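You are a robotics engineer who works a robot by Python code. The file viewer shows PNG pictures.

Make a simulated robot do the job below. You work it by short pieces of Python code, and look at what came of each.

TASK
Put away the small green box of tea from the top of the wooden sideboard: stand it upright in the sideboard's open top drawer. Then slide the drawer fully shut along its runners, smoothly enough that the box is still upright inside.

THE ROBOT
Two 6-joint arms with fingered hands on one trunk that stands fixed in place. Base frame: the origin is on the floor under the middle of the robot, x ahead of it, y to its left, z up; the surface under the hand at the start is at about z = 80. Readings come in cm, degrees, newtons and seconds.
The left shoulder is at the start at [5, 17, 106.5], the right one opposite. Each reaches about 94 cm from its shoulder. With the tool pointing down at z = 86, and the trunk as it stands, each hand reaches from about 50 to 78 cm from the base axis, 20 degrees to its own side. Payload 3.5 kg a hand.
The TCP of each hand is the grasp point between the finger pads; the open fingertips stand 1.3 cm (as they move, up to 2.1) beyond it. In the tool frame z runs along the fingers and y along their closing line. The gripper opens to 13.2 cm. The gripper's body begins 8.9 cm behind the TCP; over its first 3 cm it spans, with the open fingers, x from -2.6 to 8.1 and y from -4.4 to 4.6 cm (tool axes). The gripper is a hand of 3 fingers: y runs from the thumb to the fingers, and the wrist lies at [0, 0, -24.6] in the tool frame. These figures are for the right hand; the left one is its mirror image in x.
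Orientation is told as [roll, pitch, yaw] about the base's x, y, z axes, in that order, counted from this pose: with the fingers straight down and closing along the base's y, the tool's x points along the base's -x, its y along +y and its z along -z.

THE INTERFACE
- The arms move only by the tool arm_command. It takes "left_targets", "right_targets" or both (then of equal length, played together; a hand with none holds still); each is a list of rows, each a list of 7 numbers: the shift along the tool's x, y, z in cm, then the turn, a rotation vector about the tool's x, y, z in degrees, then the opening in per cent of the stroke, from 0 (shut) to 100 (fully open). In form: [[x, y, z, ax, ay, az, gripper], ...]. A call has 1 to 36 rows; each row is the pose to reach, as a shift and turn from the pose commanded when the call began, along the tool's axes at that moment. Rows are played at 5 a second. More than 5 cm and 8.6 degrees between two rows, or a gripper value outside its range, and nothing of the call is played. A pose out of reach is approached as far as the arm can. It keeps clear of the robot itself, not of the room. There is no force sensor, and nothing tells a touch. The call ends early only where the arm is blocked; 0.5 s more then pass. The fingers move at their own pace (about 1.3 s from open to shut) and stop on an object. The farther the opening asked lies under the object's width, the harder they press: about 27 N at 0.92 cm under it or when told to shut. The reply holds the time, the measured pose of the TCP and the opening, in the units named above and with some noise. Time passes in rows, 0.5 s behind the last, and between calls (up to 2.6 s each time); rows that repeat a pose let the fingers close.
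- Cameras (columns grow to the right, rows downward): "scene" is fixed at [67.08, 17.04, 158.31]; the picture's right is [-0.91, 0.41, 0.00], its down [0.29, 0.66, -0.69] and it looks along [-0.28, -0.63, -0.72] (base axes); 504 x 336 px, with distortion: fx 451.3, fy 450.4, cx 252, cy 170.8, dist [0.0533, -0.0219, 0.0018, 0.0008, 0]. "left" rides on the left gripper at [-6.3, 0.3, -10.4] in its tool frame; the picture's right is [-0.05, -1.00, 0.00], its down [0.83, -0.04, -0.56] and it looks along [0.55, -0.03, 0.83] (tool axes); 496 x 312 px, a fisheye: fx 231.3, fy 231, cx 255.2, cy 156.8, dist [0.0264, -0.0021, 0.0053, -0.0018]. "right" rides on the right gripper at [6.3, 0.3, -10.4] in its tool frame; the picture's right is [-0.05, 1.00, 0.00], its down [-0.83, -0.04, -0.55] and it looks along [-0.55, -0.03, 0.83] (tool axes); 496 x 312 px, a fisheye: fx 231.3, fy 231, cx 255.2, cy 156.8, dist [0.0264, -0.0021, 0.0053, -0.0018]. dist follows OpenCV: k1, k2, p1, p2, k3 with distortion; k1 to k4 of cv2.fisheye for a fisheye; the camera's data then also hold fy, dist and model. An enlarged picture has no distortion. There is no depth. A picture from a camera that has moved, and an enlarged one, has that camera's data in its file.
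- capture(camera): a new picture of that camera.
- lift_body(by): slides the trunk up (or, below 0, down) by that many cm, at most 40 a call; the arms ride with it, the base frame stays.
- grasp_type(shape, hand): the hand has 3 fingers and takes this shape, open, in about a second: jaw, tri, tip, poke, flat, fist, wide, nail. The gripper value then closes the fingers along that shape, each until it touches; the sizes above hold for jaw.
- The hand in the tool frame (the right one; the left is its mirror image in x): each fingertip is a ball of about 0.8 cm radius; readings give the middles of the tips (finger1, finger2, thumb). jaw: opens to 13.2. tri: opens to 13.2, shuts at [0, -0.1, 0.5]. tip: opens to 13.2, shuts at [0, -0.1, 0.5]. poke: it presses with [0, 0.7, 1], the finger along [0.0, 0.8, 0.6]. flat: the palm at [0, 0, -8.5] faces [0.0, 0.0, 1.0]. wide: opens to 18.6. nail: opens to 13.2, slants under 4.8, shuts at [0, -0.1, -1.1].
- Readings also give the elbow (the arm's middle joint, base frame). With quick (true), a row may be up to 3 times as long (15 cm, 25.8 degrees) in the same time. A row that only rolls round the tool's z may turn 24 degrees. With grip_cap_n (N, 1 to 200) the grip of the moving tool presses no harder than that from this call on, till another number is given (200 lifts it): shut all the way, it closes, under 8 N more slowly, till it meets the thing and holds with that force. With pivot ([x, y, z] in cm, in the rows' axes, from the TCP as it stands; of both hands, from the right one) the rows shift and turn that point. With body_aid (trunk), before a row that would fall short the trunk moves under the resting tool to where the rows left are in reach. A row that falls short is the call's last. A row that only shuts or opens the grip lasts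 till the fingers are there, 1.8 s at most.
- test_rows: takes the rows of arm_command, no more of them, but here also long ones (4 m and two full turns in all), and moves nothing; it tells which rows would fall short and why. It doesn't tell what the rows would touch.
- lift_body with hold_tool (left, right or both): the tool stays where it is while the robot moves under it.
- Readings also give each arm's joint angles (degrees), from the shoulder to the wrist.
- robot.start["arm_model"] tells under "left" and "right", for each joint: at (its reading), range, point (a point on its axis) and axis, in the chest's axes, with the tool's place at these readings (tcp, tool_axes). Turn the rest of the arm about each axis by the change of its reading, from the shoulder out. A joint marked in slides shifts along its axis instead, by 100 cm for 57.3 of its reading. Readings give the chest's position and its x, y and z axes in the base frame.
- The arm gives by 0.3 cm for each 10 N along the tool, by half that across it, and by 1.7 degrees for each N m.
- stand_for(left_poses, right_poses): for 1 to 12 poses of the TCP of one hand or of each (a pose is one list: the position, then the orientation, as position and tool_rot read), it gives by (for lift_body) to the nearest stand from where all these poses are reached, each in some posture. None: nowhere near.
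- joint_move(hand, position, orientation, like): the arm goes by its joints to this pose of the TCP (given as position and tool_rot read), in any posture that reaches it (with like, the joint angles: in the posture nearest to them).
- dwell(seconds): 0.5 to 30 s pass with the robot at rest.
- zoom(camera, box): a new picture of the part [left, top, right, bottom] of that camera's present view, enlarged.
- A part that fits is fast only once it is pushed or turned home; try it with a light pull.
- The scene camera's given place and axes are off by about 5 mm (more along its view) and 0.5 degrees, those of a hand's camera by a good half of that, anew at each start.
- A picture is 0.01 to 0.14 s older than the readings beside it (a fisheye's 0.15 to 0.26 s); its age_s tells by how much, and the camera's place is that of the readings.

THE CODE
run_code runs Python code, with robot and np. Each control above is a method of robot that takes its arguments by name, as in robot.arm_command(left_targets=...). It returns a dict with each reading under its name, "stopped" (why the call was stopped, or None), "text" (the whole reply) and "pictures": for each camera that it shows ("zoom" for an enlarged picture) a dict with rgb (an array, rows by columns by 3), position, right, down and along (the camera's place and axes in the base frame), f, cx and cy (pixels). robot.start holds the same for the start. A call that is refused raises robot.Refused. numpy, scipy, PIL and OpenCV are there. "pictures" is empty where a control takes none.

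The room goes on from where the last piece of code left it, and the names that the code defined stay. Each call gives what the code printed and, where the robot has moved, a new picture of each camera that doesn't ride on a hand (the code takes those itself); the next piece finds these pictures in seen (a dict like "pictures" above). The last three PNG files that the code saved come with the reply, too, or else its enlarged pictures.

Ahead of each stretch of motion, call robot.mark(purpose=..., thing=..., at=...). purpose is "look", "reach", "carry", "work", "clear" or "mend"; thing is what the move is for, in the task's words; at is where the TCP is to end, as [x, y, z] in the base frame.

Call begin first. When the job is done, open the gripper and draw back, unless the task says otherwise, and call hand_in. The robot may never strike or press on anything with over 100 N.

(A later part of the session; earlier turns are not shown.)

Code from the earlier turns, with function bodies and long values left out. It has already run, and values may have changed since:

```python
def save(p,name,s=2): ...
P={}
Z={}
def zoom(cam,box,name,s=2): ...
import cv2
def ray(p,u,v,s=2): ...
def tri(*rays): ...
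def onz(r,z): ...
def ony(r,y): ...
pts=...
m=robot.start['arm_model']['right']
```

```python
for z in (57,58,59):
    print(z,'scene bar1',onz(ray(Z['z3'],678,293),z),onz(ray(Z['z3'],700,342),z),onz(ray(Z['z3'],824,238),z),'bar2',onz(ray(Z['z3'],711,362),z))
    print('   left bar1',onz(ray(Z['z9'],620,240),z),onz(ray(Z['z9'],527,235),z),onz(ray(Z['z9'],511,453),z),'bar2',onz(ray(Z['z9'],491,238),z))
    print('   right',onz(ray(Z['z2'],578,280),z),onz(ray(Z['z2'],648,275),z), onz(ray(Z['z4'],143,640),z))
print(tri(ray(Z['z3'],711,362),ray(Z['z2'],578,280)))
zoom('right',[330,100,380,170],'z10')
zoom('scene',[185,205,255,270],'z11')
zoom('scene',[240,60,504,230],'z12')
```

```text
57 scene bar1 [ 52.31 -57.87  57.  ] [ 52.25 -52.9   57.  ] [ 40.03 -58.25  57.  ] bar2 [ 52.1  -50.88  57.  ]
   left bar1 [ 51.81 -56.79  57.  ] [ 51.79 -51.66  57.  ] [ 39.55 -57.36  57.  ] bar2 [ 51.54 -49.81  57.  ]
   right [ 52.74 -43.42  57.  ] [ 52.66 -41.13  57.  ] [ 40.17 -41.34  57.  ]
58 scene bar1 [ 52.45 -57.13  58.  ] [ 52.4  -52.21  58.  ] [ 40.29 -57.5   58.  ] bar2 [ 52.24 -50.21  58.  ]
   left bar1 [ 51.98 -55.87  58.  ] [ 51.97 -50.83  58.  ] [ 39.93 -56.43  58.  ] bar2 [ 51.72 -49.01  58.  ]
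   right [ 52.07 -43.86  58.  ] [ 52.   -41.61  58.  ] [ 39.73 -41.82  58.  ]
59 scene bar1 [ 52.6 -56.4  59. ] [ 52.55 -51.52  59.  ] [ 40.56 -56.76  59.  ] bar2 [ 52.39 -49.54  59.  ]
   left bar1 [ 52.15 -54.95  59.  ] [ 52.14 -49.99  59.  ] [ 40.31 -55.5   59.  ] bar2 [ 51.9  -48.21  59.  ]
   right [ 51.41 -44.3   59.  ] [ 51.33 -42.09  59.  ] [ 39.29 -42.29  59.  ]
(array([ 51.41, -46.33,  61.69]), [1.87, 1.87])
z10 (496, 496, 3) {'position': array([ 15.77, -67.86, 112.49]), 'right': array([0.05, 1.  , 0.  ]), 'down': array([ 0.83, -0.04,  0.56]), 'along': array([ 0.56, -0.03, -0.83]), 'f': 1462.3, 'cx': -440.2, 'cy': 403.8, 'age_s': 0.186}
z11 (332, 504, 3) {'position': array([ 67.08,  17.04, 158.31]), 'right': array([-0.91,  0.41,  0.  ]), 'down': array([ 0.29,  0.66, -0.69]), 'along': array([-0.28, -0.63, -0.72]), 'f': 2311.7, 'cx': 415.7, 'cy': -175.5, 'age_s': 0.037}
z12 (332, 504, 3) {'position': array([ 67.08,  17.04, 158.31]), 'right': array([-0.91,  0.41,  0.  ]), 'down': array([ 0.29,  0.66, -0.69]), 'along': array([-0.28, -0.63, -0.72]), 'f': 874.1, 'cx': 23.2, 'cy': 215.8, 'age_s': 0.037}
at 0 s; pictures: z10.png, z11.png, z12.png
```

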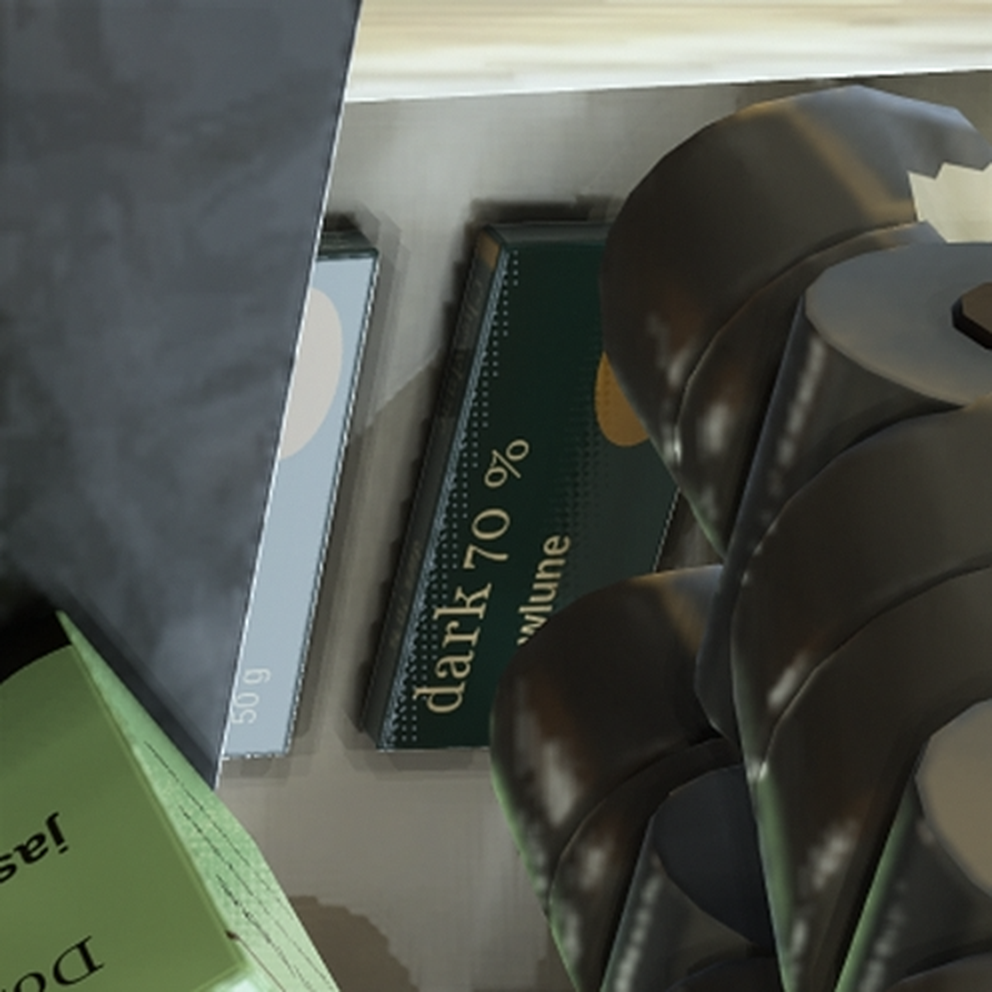

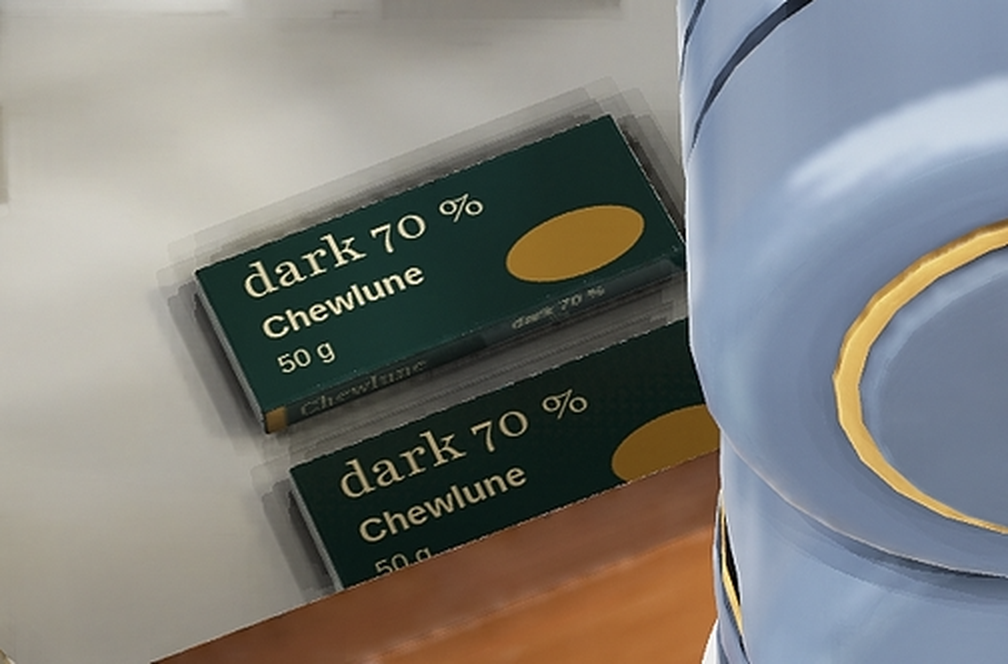

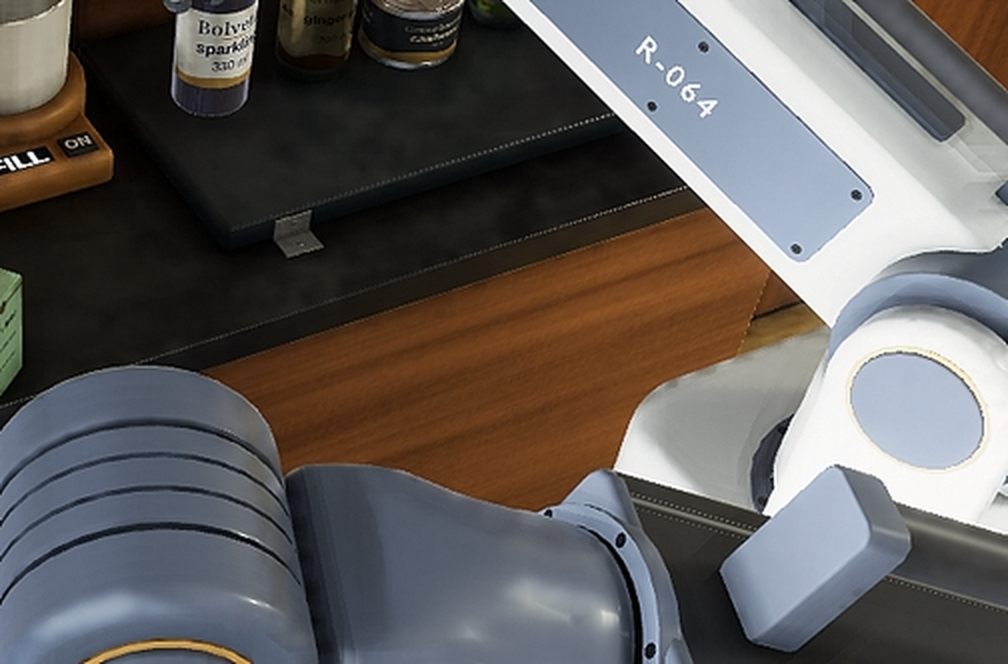

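```python
from scipy.spatial.transform import Rotation as Rot, Slerp
from scipy.interpolate import CubicSpline, PchipInterpolator
R0=np.diag([-1.,1,-1])
def RR(rpy): return Rot.from_euler('xyz',rpy,degrees=True).as_matrix()@R0
def rpy(R): return Rot.from_matrix(R@R0.T).as_euler('xyz',degrees=True)
cmd={'p':np.array([22.05,-68.32,102.02]),'R':RR([-0.05,0,0]),'g':100.}
def rows_of(poses):
    out=[]
    for p,R,g in poses:
        s=cmd['R'].T@(np.array(p)-cmd['p']); rv=Rot.from_matrix(cmd['R'].T@R).as_rotvec(degrees=True)
        out.append([float(x) for x in (*s,*rv,g)])
    return out
def steps(poses):
    pp,RP=cmd['p'],cmd['R'];o=[]
    for p,R,g in poses:
        o.append((round(float(np.linalg.norm(np.array(p)-pp)),1),round(float(np.degrees(Rot.from_matrix(RP.T@R).magnitude())),1)));pp,RP=np.array(p),R
    return o
def ss(t): t=np.clip(t,0,1); return t*t*(3-2*t)
def line(p,R,g,n,start=None):
    p0,Ra,g0=start if start else (cmd['p'],cmd['R'],cmd['g'])
    sl=Slerp([0,1],Rot.from_matrix([Ra,R]))
    return [(p0+(np.array(p)-p0)*ss(i/n),sl(ss(i/n)).as_matrix(),g0+(g-g0)*ss(i/n)) for i in range(1,n+1)]
def play(poses,**kw):
    r=robot.arm_command(right_targets=rows_of(poses),**kw)
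    cmd['p'],cmd['R'],cmd['g']=np.array(poses[-1][0],float),poses[-1][1],poses[-1][2]
    print('stopped',r['stopped'],'clock',r['clock'],'pos',r['right_position'],'cmd',cmd['p'],'rot',r['right_tool_rot'],'cmd',rpy(cmd['R']),'w',r['right_width'])
    print('tips',r['right_fingertips'],'joints',r['right_joint angles'],'chest',r['chest position'])
    return r
o,d=ray(Z['z9'],535,811); print('lower handle mount',o+d*(49.7-o[0])/d[0])
poses=line([39.07,-58.1,94.5],RR([0,0,-50]),66,10)
print(steps(poses))
t=robot.test_rows(right_targets=rows_of(poses)); print(t['text'])
print(robot.stand_for(right_poses=[[39,-58,85,0,0,-50],[57,-48.5,61.5,0,0,-90],[57,-48.5,90,0,0,-90]])['text'])
robot.mark(purpose='reach',thing='small green box of tea',at=[39.07,-58.1,85.2])
r=play(poses)
p=robot.capture(camera='right')['pictures']['right']; P['r1']=p; save(p,'r1.png')
zoom('right',[185,60,325,200],'z13')
```

```text
lower handle mount [ 49.7  -20.19 101.46]
[(0.6, 1.4), (1.6, 3.8), (2.4, 5.6), (2.9, 6.8), (3.1, 7.4), (3.1, 7.4), (2.9, 6.8), (2.4, 5.6), (1.6, 3.8), (0.6, 1.4)]
every row is in reach
right fingertips at the last pose, as now bent (base frame): [[43.9, -52.3, 94.2], [45.5, -54.1, 94.2], [33.3, -62.8, 94.3]]
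by: 0.0
stopped None clock 3.2 pos [38.96, -57.83, 94.91] cmd [ 39.07 -58.1   94.5 ] rot [-0.1, 0.0, -49.9] cmd [  0.   0. -50.] w 8.64
tips [[1.14, 5.07, 0.47], [-1.27, 5.06, 0.52], [-0.04, -5.16, 0.41]] joints [50.1, 103.9, 0.0, 7.3, -0.1, -103.8, -90.3] chest [0.11, -0.11, 106.34]
z13 (496, 496, 3) {'position': array([ 35.31, -52.76, 105.38]), 'right': array([ 0.8,  0.6, -0. ]), 'down': array([ 0.5 , -0.66,  0.55]), 'along': array([ 0.33, -0.44, -0.83]), 'f': 751.1, 'cx': 248.4, 'cy': 346.4, 'age_s': 0.173}
at 3 s; pictures: scene, r1.png, z13.png
```

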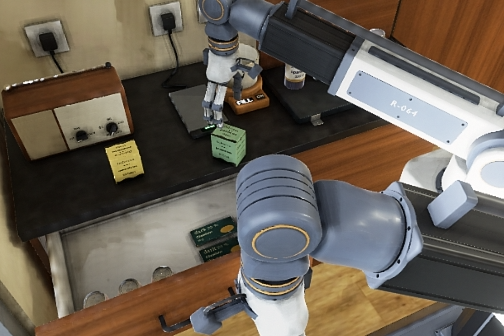

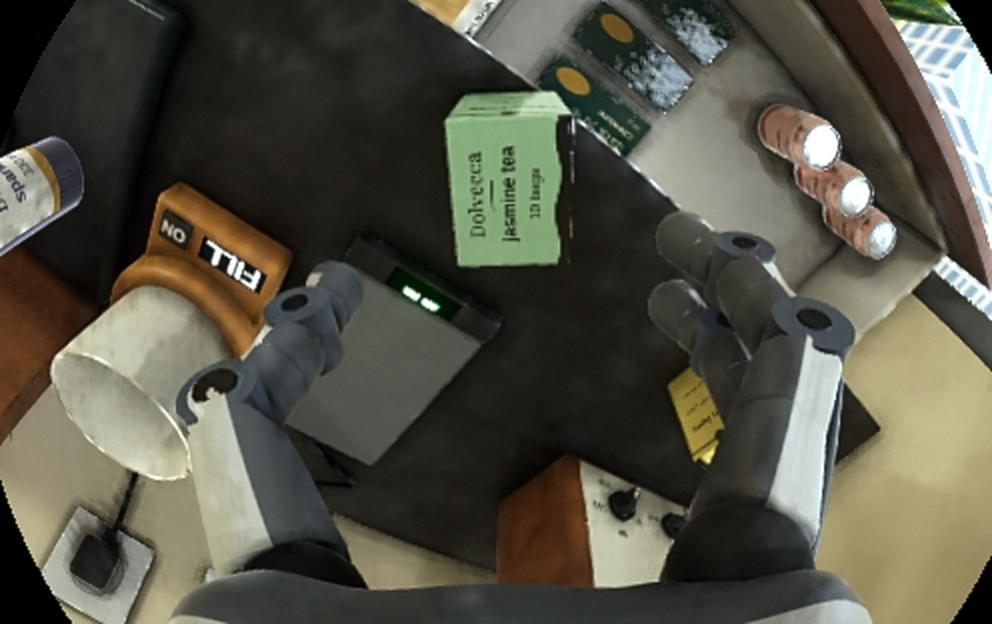

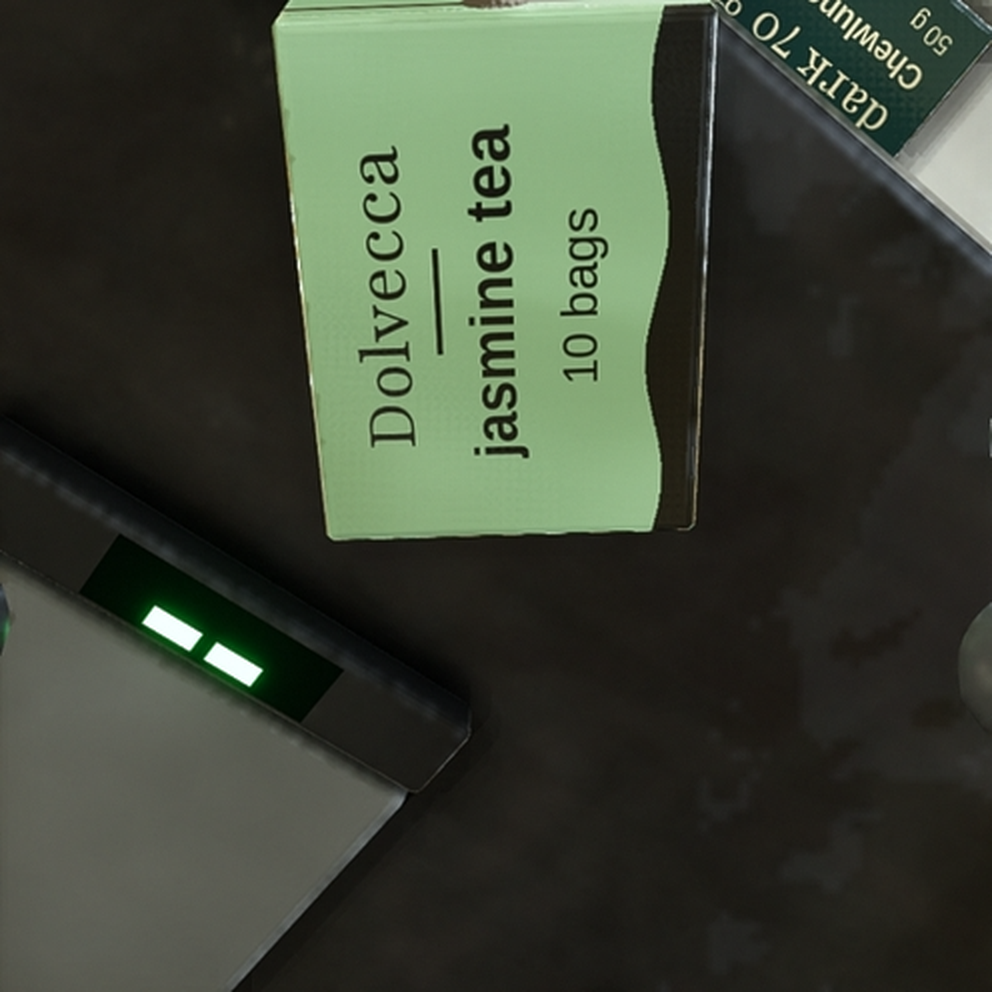

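```python
c={'A':((329,541),(220,626)),'B':((274,22),(553,425)),'C':((718,8),(696,594)),'D':((695,529),(367,773))}
for k,(a,b) in c.items():
    print(k,tri(ray(Z['z13'],*a),ray(Z['z2'],*b)),onz(ray(Z['z13'],*a),87.9))
r=robot.capture(camera='right'); print(r['text'])
zoom('right',[255,0,385,100],'z14')
zoom('right',[365,20,485,150],'z15')
zoom('scene',[190,10,290,170],'z16')
```

```text
A (array([ 39.24, -61.72,  87.41]), [0.0, 0.0]) [ 39.13 -61.48  87.9 ]
B (array([ 35.19, -56.72,  87.4 ]), [0.04, 0.04]) [ 35.17 -56.58  87.9 ]
C (array([ 39.05, -53.65,  87.24]), [0.04, 0.04]) [ 38.89 -53.59  87.9 ]
D (array([ 43.19, -58.72,  87.15]), [0.04, 0.04]) [ 42.84 -58.45  87.9 ]
taken
z14 (496, 496, 3) {'position': array([ 35.31, -52.76, 105.38]), 'right': array([ 0.8,  0.6, -0. ]), 'down': array([ 0.5 , -0.66,  0.55]), 'along': array([ 0.33, -0.44, -0.83]), 'f': 664.7, 'cx': 0.5, 'cy': 630.7, 'age_s': 0.173}
z15 (496, 496, 3) {'position': array([ 35.31, -52.76, 105.38]), 'right': array([ 0.8,  0.6, -0. ]), 'down': array([ 0.5 , -0.66,  0.55]), 'along': array([ 0.33, -0.44, -0.83]), 'f': 396.8, 'cx': -202.7, 'cy': 462.3, 'age_s': 0.173}
z16 (332, 504, 3) {'position': array([ 67.08,  17.04, 158.31]), 'right': array([-0.91,  0.41,  0.  ]), 'down': array([ 0.29,  0.66, -0.69]), 'along': array([-0.28, -0.63, -0.72]), 'f': 938.3, 'cx': 276.9, 'cy': 333.3, 'age_s': 0.091}
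at 3 s; pictures: z14.png, z15.png, z16.png
```

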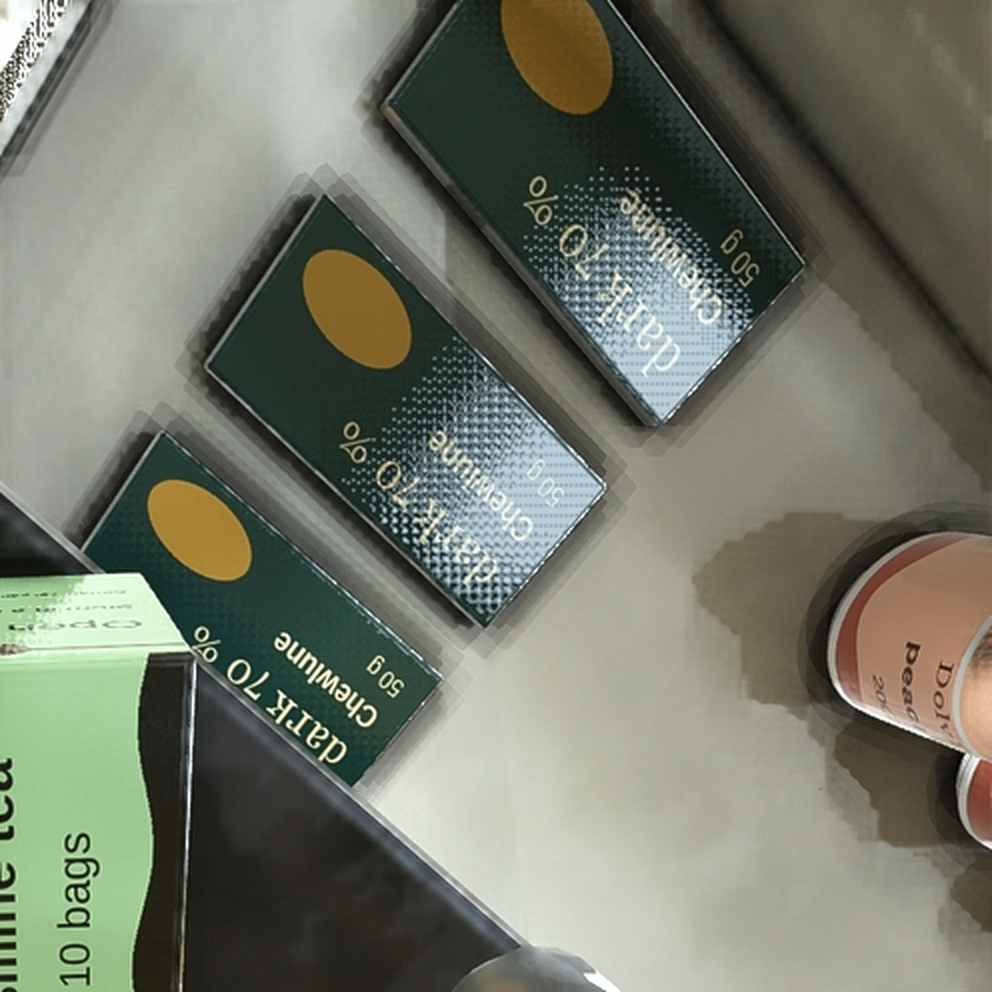

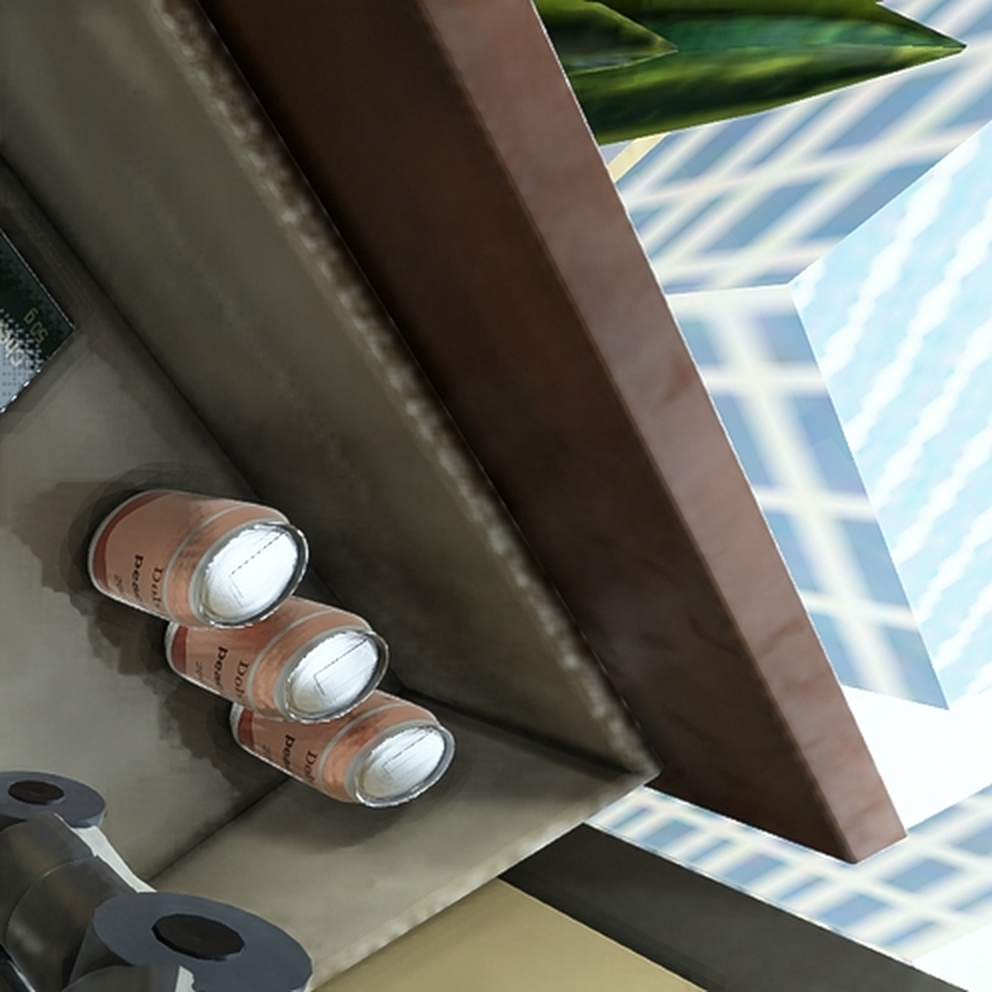

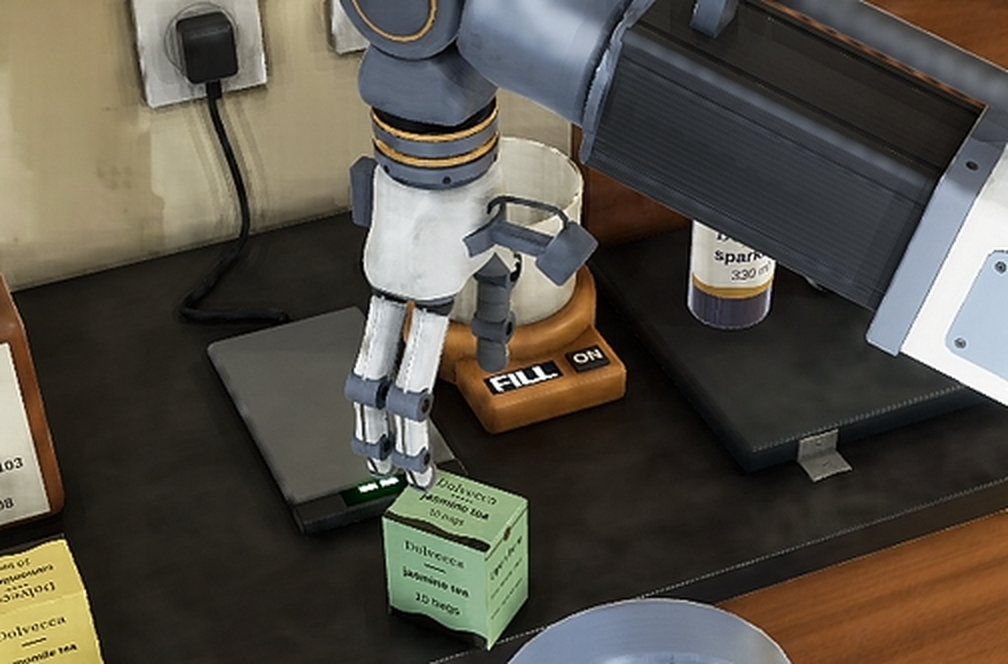

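```python
print('bar2 50g',tri(ray(Z['z14'],606,487),ray(Z['z10'],289,754)))
print('bar2 far',tri(ray(Z['z14'],325,195),ray(Z['z10'],379,252)))
print('bar3 dark',tri(ray(Z['z14'],661,423),ray(Z['z10'],386,749)))
print('bar3 far',tri(ray(Z['z14'],390,101),ray(Z['z10'],503,243)))
print('bar2 dark scene',tri(ray(Z['z14'],487,626),ray(Z['z11'],291,465)))
print('bar1 50g scene',tri(ray(Z['z14'],442,676),ray(Z['z11'],265,413)))
print('can1',tri(ray(Z['z15'],254,575),ray(Z['z5'],395,320)))
print('can2',tri(ray(Z['z15'],335,675),ray(Z['z5'],367,418)))
print('can3',tri(ray(Z['z15'],403,765),ray(Z['z5'],342,506)))
print("B'",tri(ray(Z['z14'],-1,-1),ray(Z['z2'],420,182))[0]*0, onz(ray(Z['z2'],420,182),80),onz(ray(Z['z2'],420,182),79.5),onz(ray(Z['z2'],420,182),79))
print("C'",onz(ray(Z['z14'],140,573),80),onz(ray(Z['z14'],140,573),79.5))
for z in (79.5,80): print('edge',onz(ray(Z['z14'],520,940),z),onz(ray(Z['z14'],3,494),z),onz(ray(Z['z4'],22,880),z))
print('front corner',tri(ray(Z['z15'],906,836),ray(Z['z7'],230,645)),tri(ray(Z['z15'],856,863),ray(Z['z7'],230,603)))
for z in (76,76.5,77): print(z,onz(ray(Z['z15'],906,836),z),onz(ray(Z['z15'],533,3),z),onz(ray(Z['z15'],856,863),z),onz(ray(Z['z4'],803,499),z))
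```

```text
bar2 50g (array([ 51.84, -43.93,  58.29]), [0.09, 0.09])
bar2 far (array([ 39.99, -44.15,  58.35]), [0.11, 0.11])
bar3 dark (array([ 51.77, -41.88,  58.38]), [0.08, 0.08])
bar3 far (array([ 39.99, -41.65,  58.19]), [0.13, 0.13])
bar2 dark scene (array([ 51.96, -49.05,  59.33]), [0.54, 0.54])
bar1 50g scene (array([ 52.01, -50.93,  59.14]), [0.56, 0.56])
can1 (array([ 63.85, -39.89,  65.76]), [0.06, 0.06])
can2 (array([ 71.7 , -39.76,  65.55]), [0.03, 0.03])
can3 (array([ 78.91, -40.  ,  65.96]), [0.01, 0.01])
B' [ 0. -0.  0.] [ 35.03 -56.9   80.  ] [ 35.33 -56.74  79.5 ] [ 35.63 -56.57  79.  ]
C' [ 38.87 -53.58  80.  ] [ 38.94 -53.59  79.5 ]
edge [ 49.33 -54.01  79.5 ] [ 36.32 -54.08  79.5 ] [ 38.15 -54.21  79.5 ]
edge [ 49.06 -53.98  80.  ] [ 36.3  -54.06  80.  ] [ 37.81 -54.42  80.  ]
front corner (array([ 88.05, -32.54,  76.35]), [0.67, 0.67]) (array([ 88.01, -34.06,  76.29]), [0.56, 0.56])
76 [ 87.66 -32.12  76.  ] [ 49.09 -32.05  76.  ] [ 87.68 -33.71  76.  ] [ 28.46 -32.32  76.  ]
76.5 [ 86.77 -32.47  76.5 ] [ 48.86 -32.4   76.5 ] [ 86.79 -34.03  76.5 ] [ 28.29 -32.81  76.5 ]
77 [ 85.88 -32.83  77.  ] [ 48.62 -32.76  77.  ] [ 85.9  -34.36  77.  ] [ 28.11 -33.3   77.  ]
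at 3 s; pictures: none, as the robot has not moved
```

```python
cmd['p']=np.array([38.96,-57.83,94.91])
poses=line([39.15,-57.75,84.8],RR([0,0,-50.7]),60,6)
r=play(poses)
r=play([(cmd['p'],cmd['R'],0)],grip_cap_n=10)
p=robot.capture(camera='right')['pictures']['right']; P['r2']=p; save(p,'r2.png')
zoom('scene',[186,100,276,170],'z17')
```

```text
stopped None clock 4.8 pos [39.11, -57.95, 84.54] cmd [ 39.15 -57.75  84.8 ] rot [-0.3, 0.2, -50.3] cmd [  0.    0.  -50.7] w 7.99
tips [[1.22, 4.87, 0.49], [-1.21, 4.8, 0.52], [-0.02, -4.89, 0.4]] joints [50.0, 93.0, 0.0, 6.5, -0.2, -93.1, -89.6] chest [0.11, -0.11, 106.35]
stopped None clock 6.8 pos [39.14, -57.8, 84.45] cmd [ 39.15 -57.75  84.8 ] rot [-0.3, 0.2, -50.3] cmd [  0.    0.  -50.7] w 4.56
tips [[1.19, 3.04, 0.54], [-1.17, 2.96, 0.49], [-0.04, -3.26, 0.41]] joints [50.0, 93.0, 0.0, 6.4, -0.2, -93.0, -89.6] chest [0.11, -0.11, 106.34]
z17 (332, 504, 3) {'position': array([ 67.08,  17.04, 158.31]), 'right': array([-0.91,  0.41,  0.  ]), 'down': array([ 0.29,  0.66, -0.69]), 'along': array([-0.28, -0.63, -0.72]), 'f': 2135.3, 'cx': 351.0, 'cy': 335.6, 'age_s': 0.071}
at 7 s; pictures: scene, r2.png, z17.png
```

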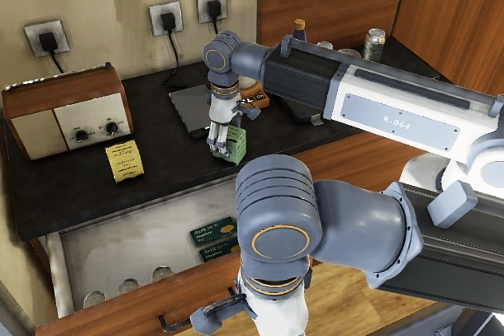

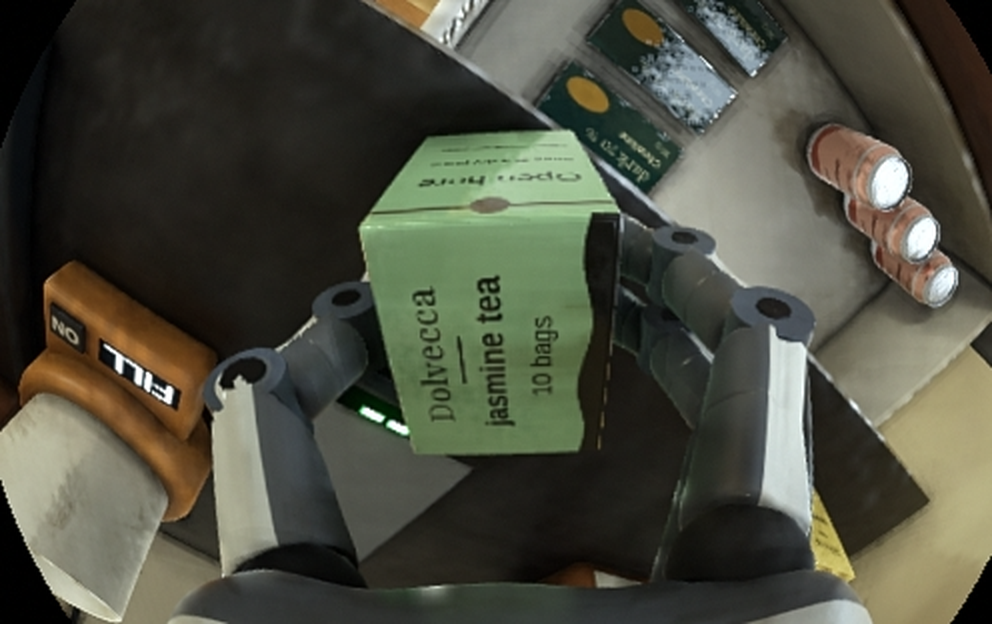

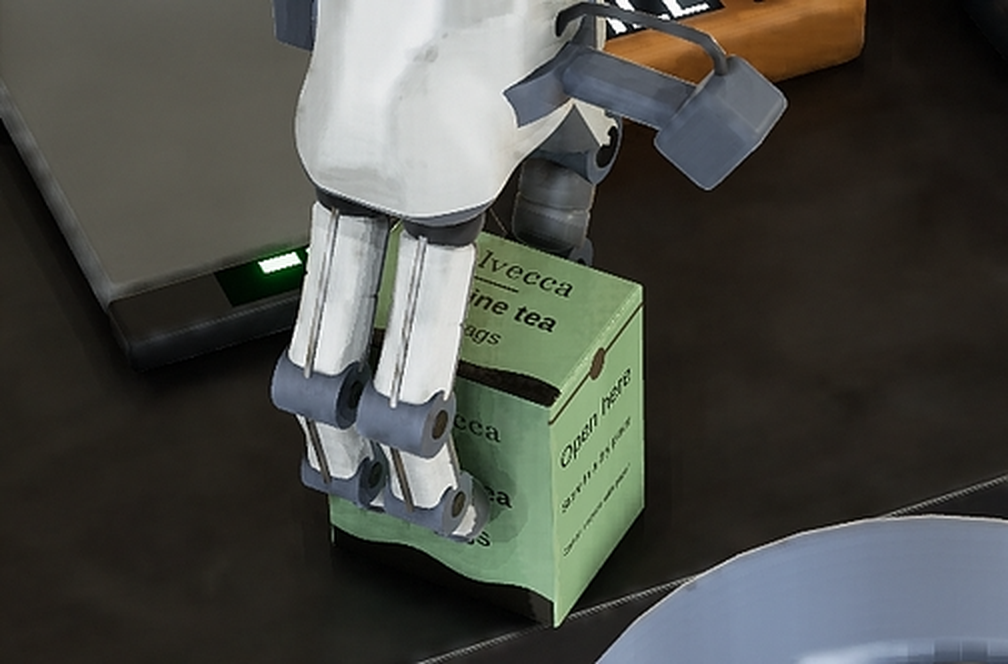

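```python
c={'A':((412,455),(329,541)),'B':((361,226),(274,22)),'C':((620,212),(718,8)),'D':((608,450),(695,529))}
for k,(a,b) in c.items(): print(k,tri(ray(P['r2'],*a),ray(Z['z13'],*b)))
cmd['p']=np.array([39.26,-58.02,84.39])
n=20;p0=cmd['p'].copy();poses=[]
for i in range(1,n+1):
    t=i/n
    x=p0[0]+(57-p0[0])*ss((t-0.1)/0.6)
    y=p0[1]+(-48.2-p0[1])*ss((t-0.08)/0.45)
    z=p0[2]+3.6*ss(t/0.22)+(65.5-p0[2]-3.6)*ss((t-0.45)/0.55)
    poses.append((np.array([x,y,z]),RR([0,0,-50.7+(-90+50.7)*ss((t-0.1)/0.5)]),0))
for q in poses: print(q[0],end=' ')
print(steps(poses))
t=robot.test_rows(right_targets=rows_of(poses)); print(t['text'])
if 'every row is in reach' in t['text']:
    robot.mark(purpose='carry',thing='small green box of tea',at=[57,-48.2,61.8])
    r=play(poses)
    p=robot.capture(camera='right')['pictures']['right']; P['r3']=p; save(p,'r3.png')
    zoom('scene',[110,170,260,290],'z18')
```

```text
A (array([ 39.14, -61.73,  87.45]), [0.09, 0.09])
B (array([ 35.19, -56.59,  87.85]), [0.02, 0.02])
C (array([ 39.  , -53.79,  86.99]), [0.17, 0.17])
D (array([ 43.07, -58.65,  87.33]), [0.02, 0.02])
[ 39.26 -58.02  84.86] [ 39.26 -57.96  85.95] [ 39.61 -57.38  87.13] [ 40.57 -56.3   87.91] [ 42.03 -54.87  87.99] [ 43.86 -53.27  87.99] [ 45.93 -51.66  87.99] [ 48.13 -50.19  87.99] [ 50.33 -49.02  87.99] [ 52.4  -48.33  87.47] [ 54.23 -48.2   86.03] [ 55.69 -48.2   83.88] [ 56.65 -48.2   81.23] [ 57.   -48.2   78.27] [ 57.   -48.2   75.22] [ 57.   -48.2   72.26] [ 57.   -48.2   69.61] [ 57.   -48.2   67.46] [ 57.   -48.2   66.02] [ 57.  -48.2  65.5] [(0.5, 0.0), (1.1, 0.0), (1.4, 1.1), (1.6, 3.0), (2.0, 4.4), (2.4, 5.3), (2.6, 5.8), (2.6, 5.8), (2.5, 5.3), (2.2, 4.4), (2.3, 3.0), (2.6, 1.1), (2.8, 0.0), (3.0, 0.0), (3.1, 0.0), (3.0, 0.0), (2.7, 0.0), (2.1, 0.0), (1.4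, 0.0), (0.5, 0.0)]
every row is in reach
right fingertips at the last pose, as now bent (base frame): [[60.0, -46.8, 65.2], [60.0, -49.2, 65.2], [53.8, -48.0, 65.3]]
stopped None clock 11.2 pos [57.03, -48.02, 65.68] cmd [ 57.  -48.2  65.5] rot [-0.1, 0.1, -90.1] cmd [  0.   0. -90.] w 4.53
tips [[1.19, 3.04, 0.54], [-1.17, 2.96, 0.49], [-0.04, -3.26, 0.41]] joints [30.8, 75.1, 0.0, 11.8, 0.0, -75.2, -30.7] chest [0.13, -0.1, 106.35]
z18 (332, 504, 3) {'position': array([ 67.08,  17.04, 158.31]), 'right': array([-0.91,  0.41,  0.  ]), 'down': array([ 0.29,  0.66, -0.69]), 'along': array([-0.28, -0.63, -0.72]), 'f': 1250.4, 'cx': 436.7, 'cy': 2.4, 'age_s': 0.06}
at 11 s; pictures: scene, r3.png, z18.png
```

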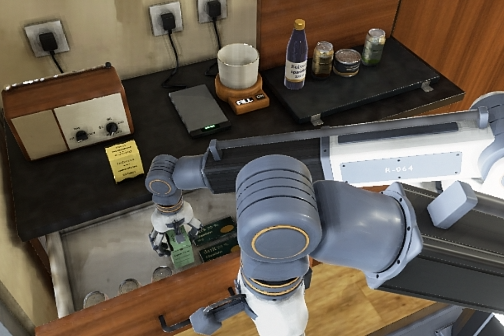

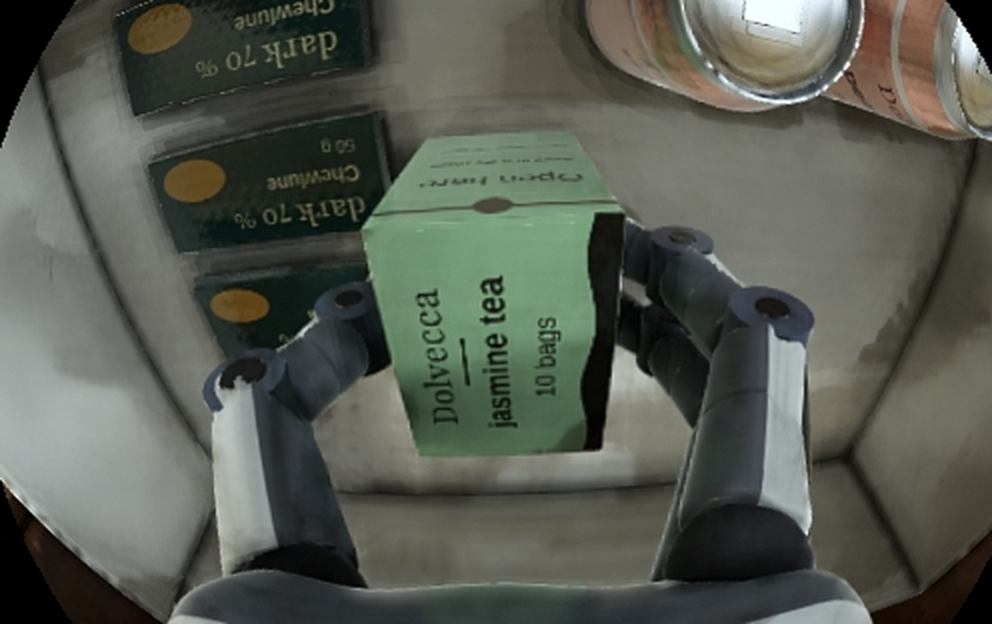

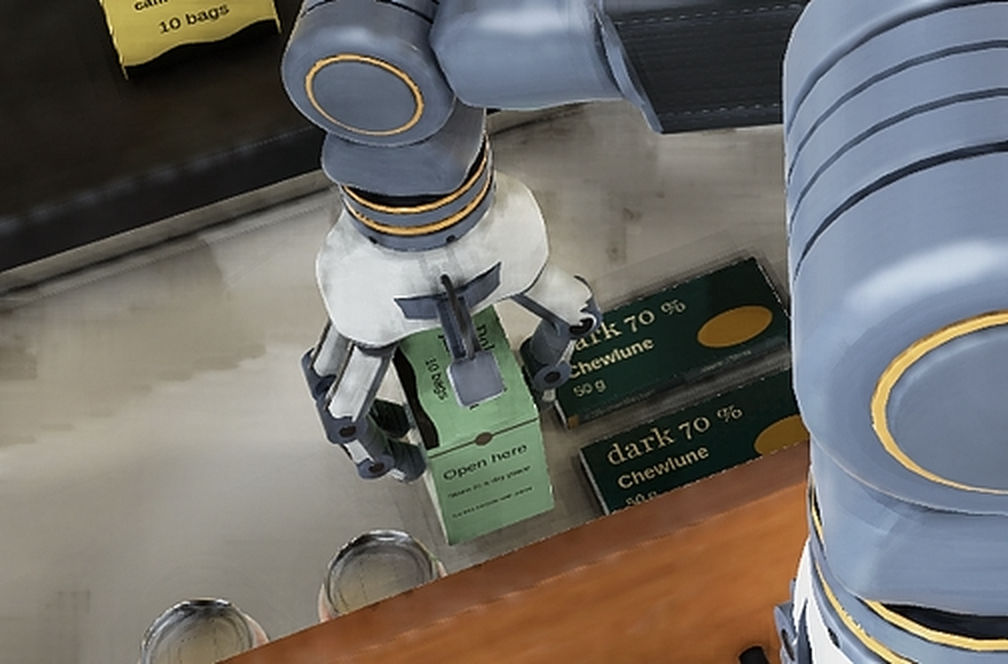

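```python
zoom('right',[150,20,310,130],'z19')
print('bar2 50g',tri(ray(P['r3'],376,113),ray(Z['z14'],606,487)),tri(ray(P['r3'],376,113),ray(Z['z10'],289,754)))
print('bar2 far',tri(ray(P['r3'],150,160),ray(Z['z14'],325,195)))
print('bar3 dark',tri(ray(P['r3'],365,68),ray(Z['z14'],661,423)))
print('box bottom',tri(ray(P['r3'],428,138),ray(Z['z18'],553,508)),tri(ray(P['r3'],568,131),ray(Z['z18'],448,546)))
print('box top',tri(ray(P['r3'],363,226),ray(Z['z18'],538,408)),tri(ray(P['r3'],623,212),ray(Z['z18'],428,451)))
print('floor corner',tri(ray(P['r3'],851,456),ray(Z['z3'],222,303)))
# bar thickness
a=ray(Z['z11'],265,413);b=ray(Z['z11'],268,434)
X=onz(a,58.3);print(X,ony(b,X[1]))
```

```text
z19 (496, 496, 3) {'position': array([ 57.51, -41.82,  76.02]), 'right': array([ 1.  , -0.05, -0.  ]), 'down': array([-0.04, -0.83,  0.55]), 'along': array([-0.03, -0.55, -0.83]), 'f': 602.4, 'cx': 332.3, 'cy': 499.6, 'age_s': 0.175}
bar2 50g (array([ 51.98, -43.97,  57.94]), [0.19, 0.19]) (array([ 52.06, -44.02,  58.12]), [0.11, 0.11])
bar2 far (array([ 40.01, -44.07,  57.79]), [0.13, 0.13])
bar3 dark (array([ 51.86, -42.04,  58.24]), [0.27, 0.27])
box bottom (array([ 55.1 , -44.34,  63.15]), [0.08, 0.08]) (array([ 59.49, -44.79,  62.1 ]), [0.49, 0.49])
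box top (array([ 55.31, -44.06,  70.8 ]), [0.26, 0.26]) (array([ 59.54, -44.99,  68.92]), [0.47, 0.47])
floor corner (array([ 84.6 , -70.97,  56.76]), [0.38, 0.38])
[ 52.31 -51.91  58.3 ] [ 52.32 -51.91  57.35]
at 11 s; pictures: z19.png
```

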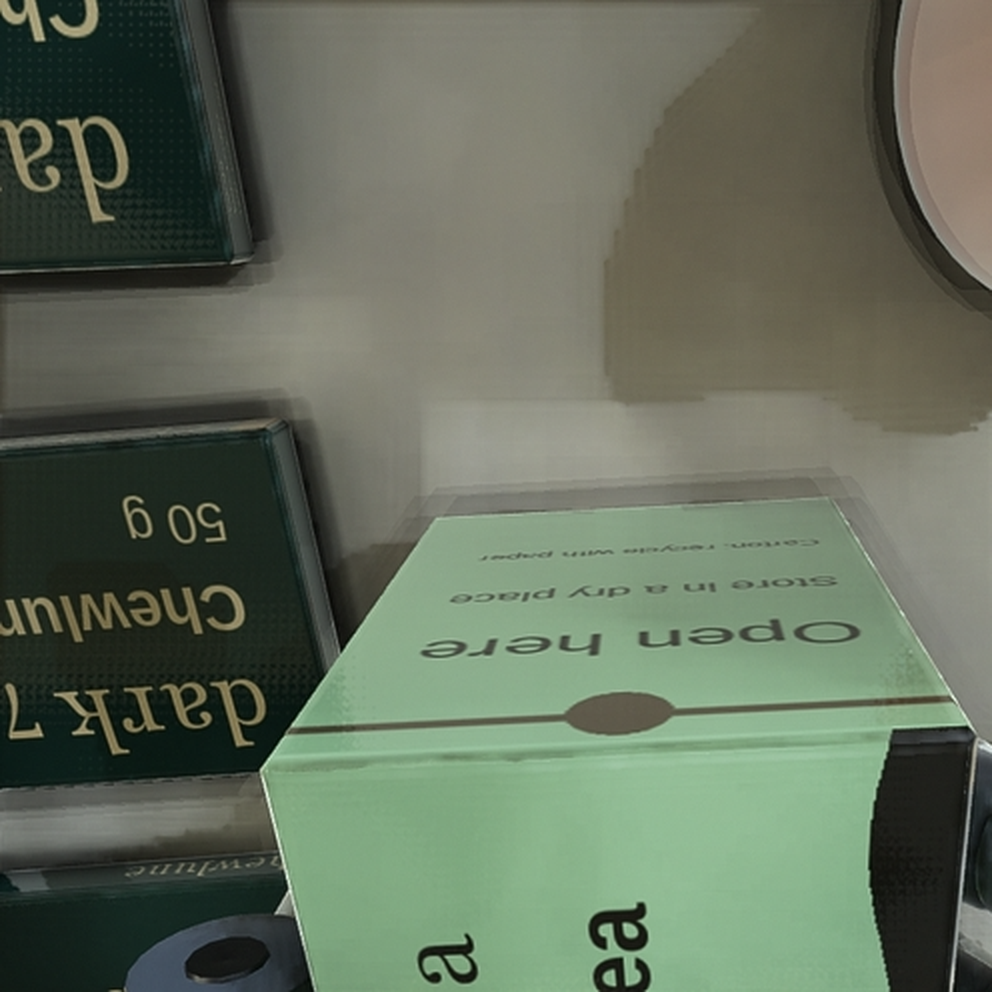

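```python
r=play(line([57,-48.2,61.7],cmd['R'],0,5))
p=robot.capture(camera='right')['pictures']['right']; P['r4']=p; save(p,'r4.png')
zoom('right',[150,20,310,130],'z20')
zoom('scene',[130,200,230,290],'z21')
```

```text
stopped None clock 12.5 pos [56.84, -48.01, 62.05] cmd [ 57.  -48.2  61.7] rot [-0.1, 0.1, -90.1] cmd [  0.   0. -90.] w 4.55
tips [[1.2, 2.92, 0.55], [-1.2, 2.89, 0.52], [-0.04, -3.26, 0.41]] joints [30.9, 71.9, 0.0, 12.4, 0.1, -72.0, -30.8] chest [0.12, -0.09, 106.35]
z20 (496, 496, 3) {'position': array([ 57.27, -41.78,  72.41]), 'right': array([ 1.  , -0.06, -0.  ]), 'down': array([-0.04, -0.83,  0.55]), 'along': array([-0.03, -0.55, -0.83]), 'f': 602.4, 'cx': 332.3, 'cy': 499.6, 'age_s': 0.193}
z21 (332, 504, 3) {'position': array([ 67.08,  17.04, 158.31]), 'right': array([-0.91,  0.41,  0.  ]), 'down': array([ 0.29,  0.66, -0.69]), 'along': array([-0.28, -0.63, -0.72]), 'f': 1667.6, 'cx': 516.9, 'cy': -107.4, 'age_s': 0.045}
at 12 s; pictures: scene, r4.png, z20.png, z21.png
```

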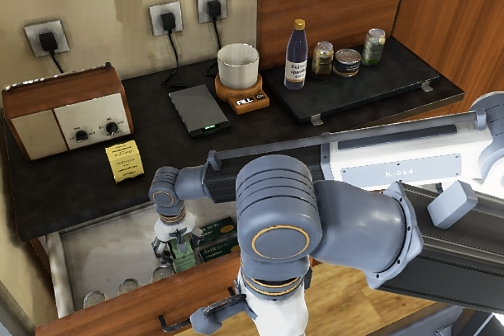

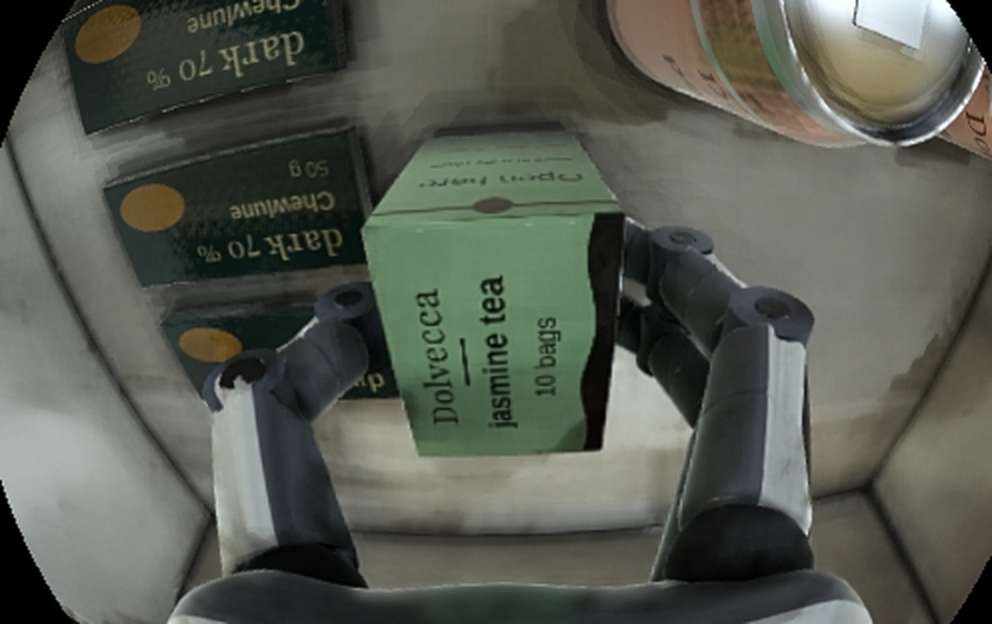

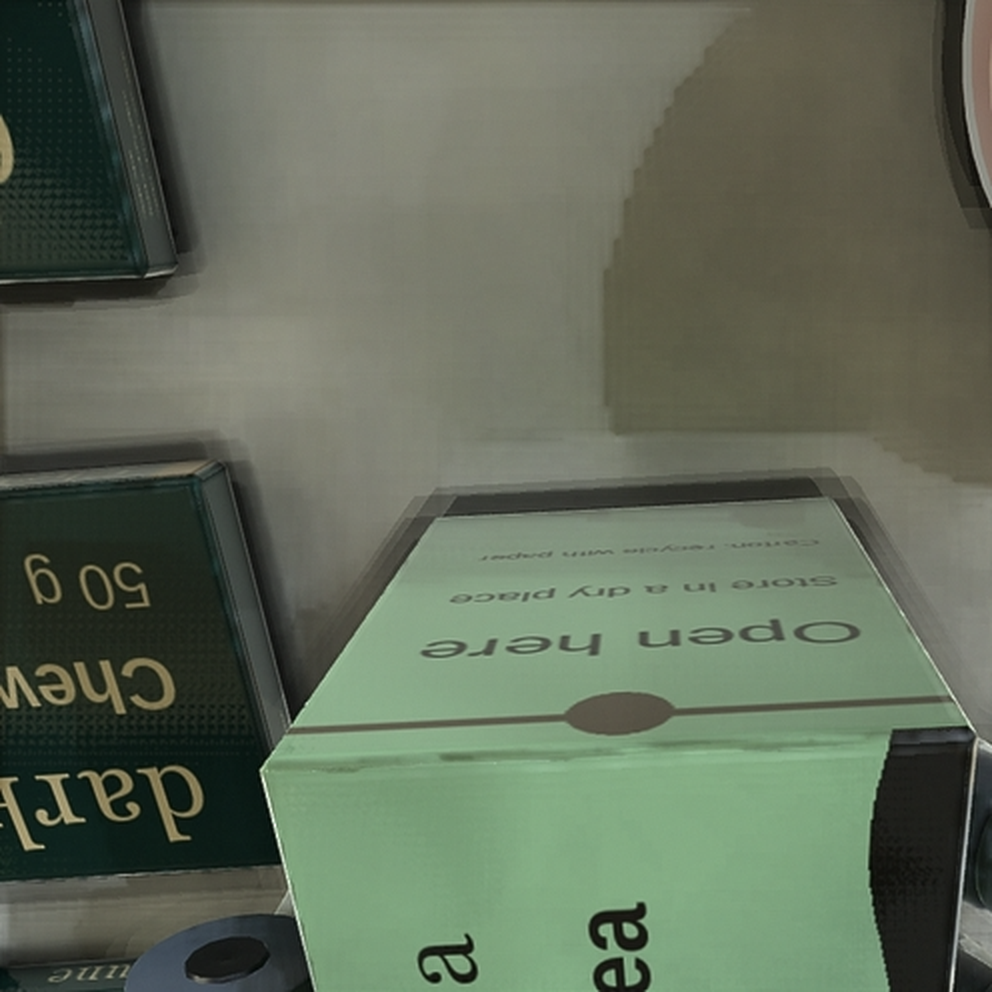

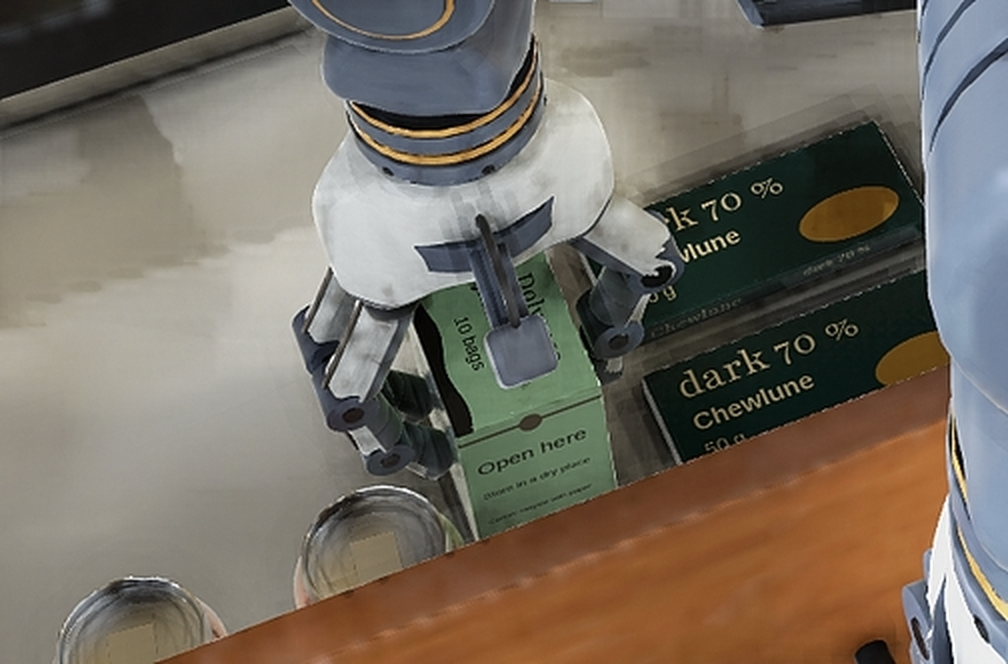

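```python
robot.mark(purpose='clear',thing='small green box of tea',at=[57,-47,80])
pA=cmd['p'].copy();RA=cmd['R']
poses=[(pA,RA,58)]+line([57,-47,80],RA,58,8,start=(pA,RA,58))
print(steps(poses))
r=play(poses)
p=robot.capture(camera='right')['pictures']['right']; P['r5']=p; save(p,'r5.png')
zoom('scene',[130,200,230,290],'z22')
zoom('left',[380,130,470,220],'z23')
```

```text
[(0.0, 0.0), (0.8, 0.0), (2.1, 0.0), (2.9, 0.0), (3.4, 0.0), (3.4, 0.0), (2.9, 0.0), (2.1, 0.0), (0.8, 0.0)]
stopped None clock 15.7 pos [56.98, -46.88, 80.08] cmd [ 57. -47.  80.] rot [-0.1, 0.1, -90.1] cmd [  0.   0. -90.] w 7.63
tips [[1.21, 4.57, 0.6], [-1.18, 4.58, 0.52], [0.01, -4.61, 0.38]] joints [29.9, 88.5, 0.0, 10.3, 0.1, -88.6, -29.8] chest [0.13, -0.1, 106.34]
z22 (332, 504, 3) {'position': array([ 67.08,  17.04, 158.31]), 'right': array([-0.91,  0.41,  0.  ]), 'down': array([ 0.29,  0.66, -0.69]), 'along': array([-0.28, -0.63, -0.72]), 'f': 1667.6, 'cx': 516.9, 'cy': -107.4, 'age_s': 0.098}
z23 (496, 496, 3) {'position': array([ 62.04,  -2.62, 115.68]), 'right': array([ 0.05, -1.  , -0.  ]), 'down': array([-0.83, -0.05,  0.56]), 'along': array([-0.56, -0.03, -0.83]), 'f': 677.1, 'cx': -402.9, 'cy': 170.0, 'age_s': 0.163}
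at 16 s; pictures: scene, r5.png, z22.png, z23.png
```

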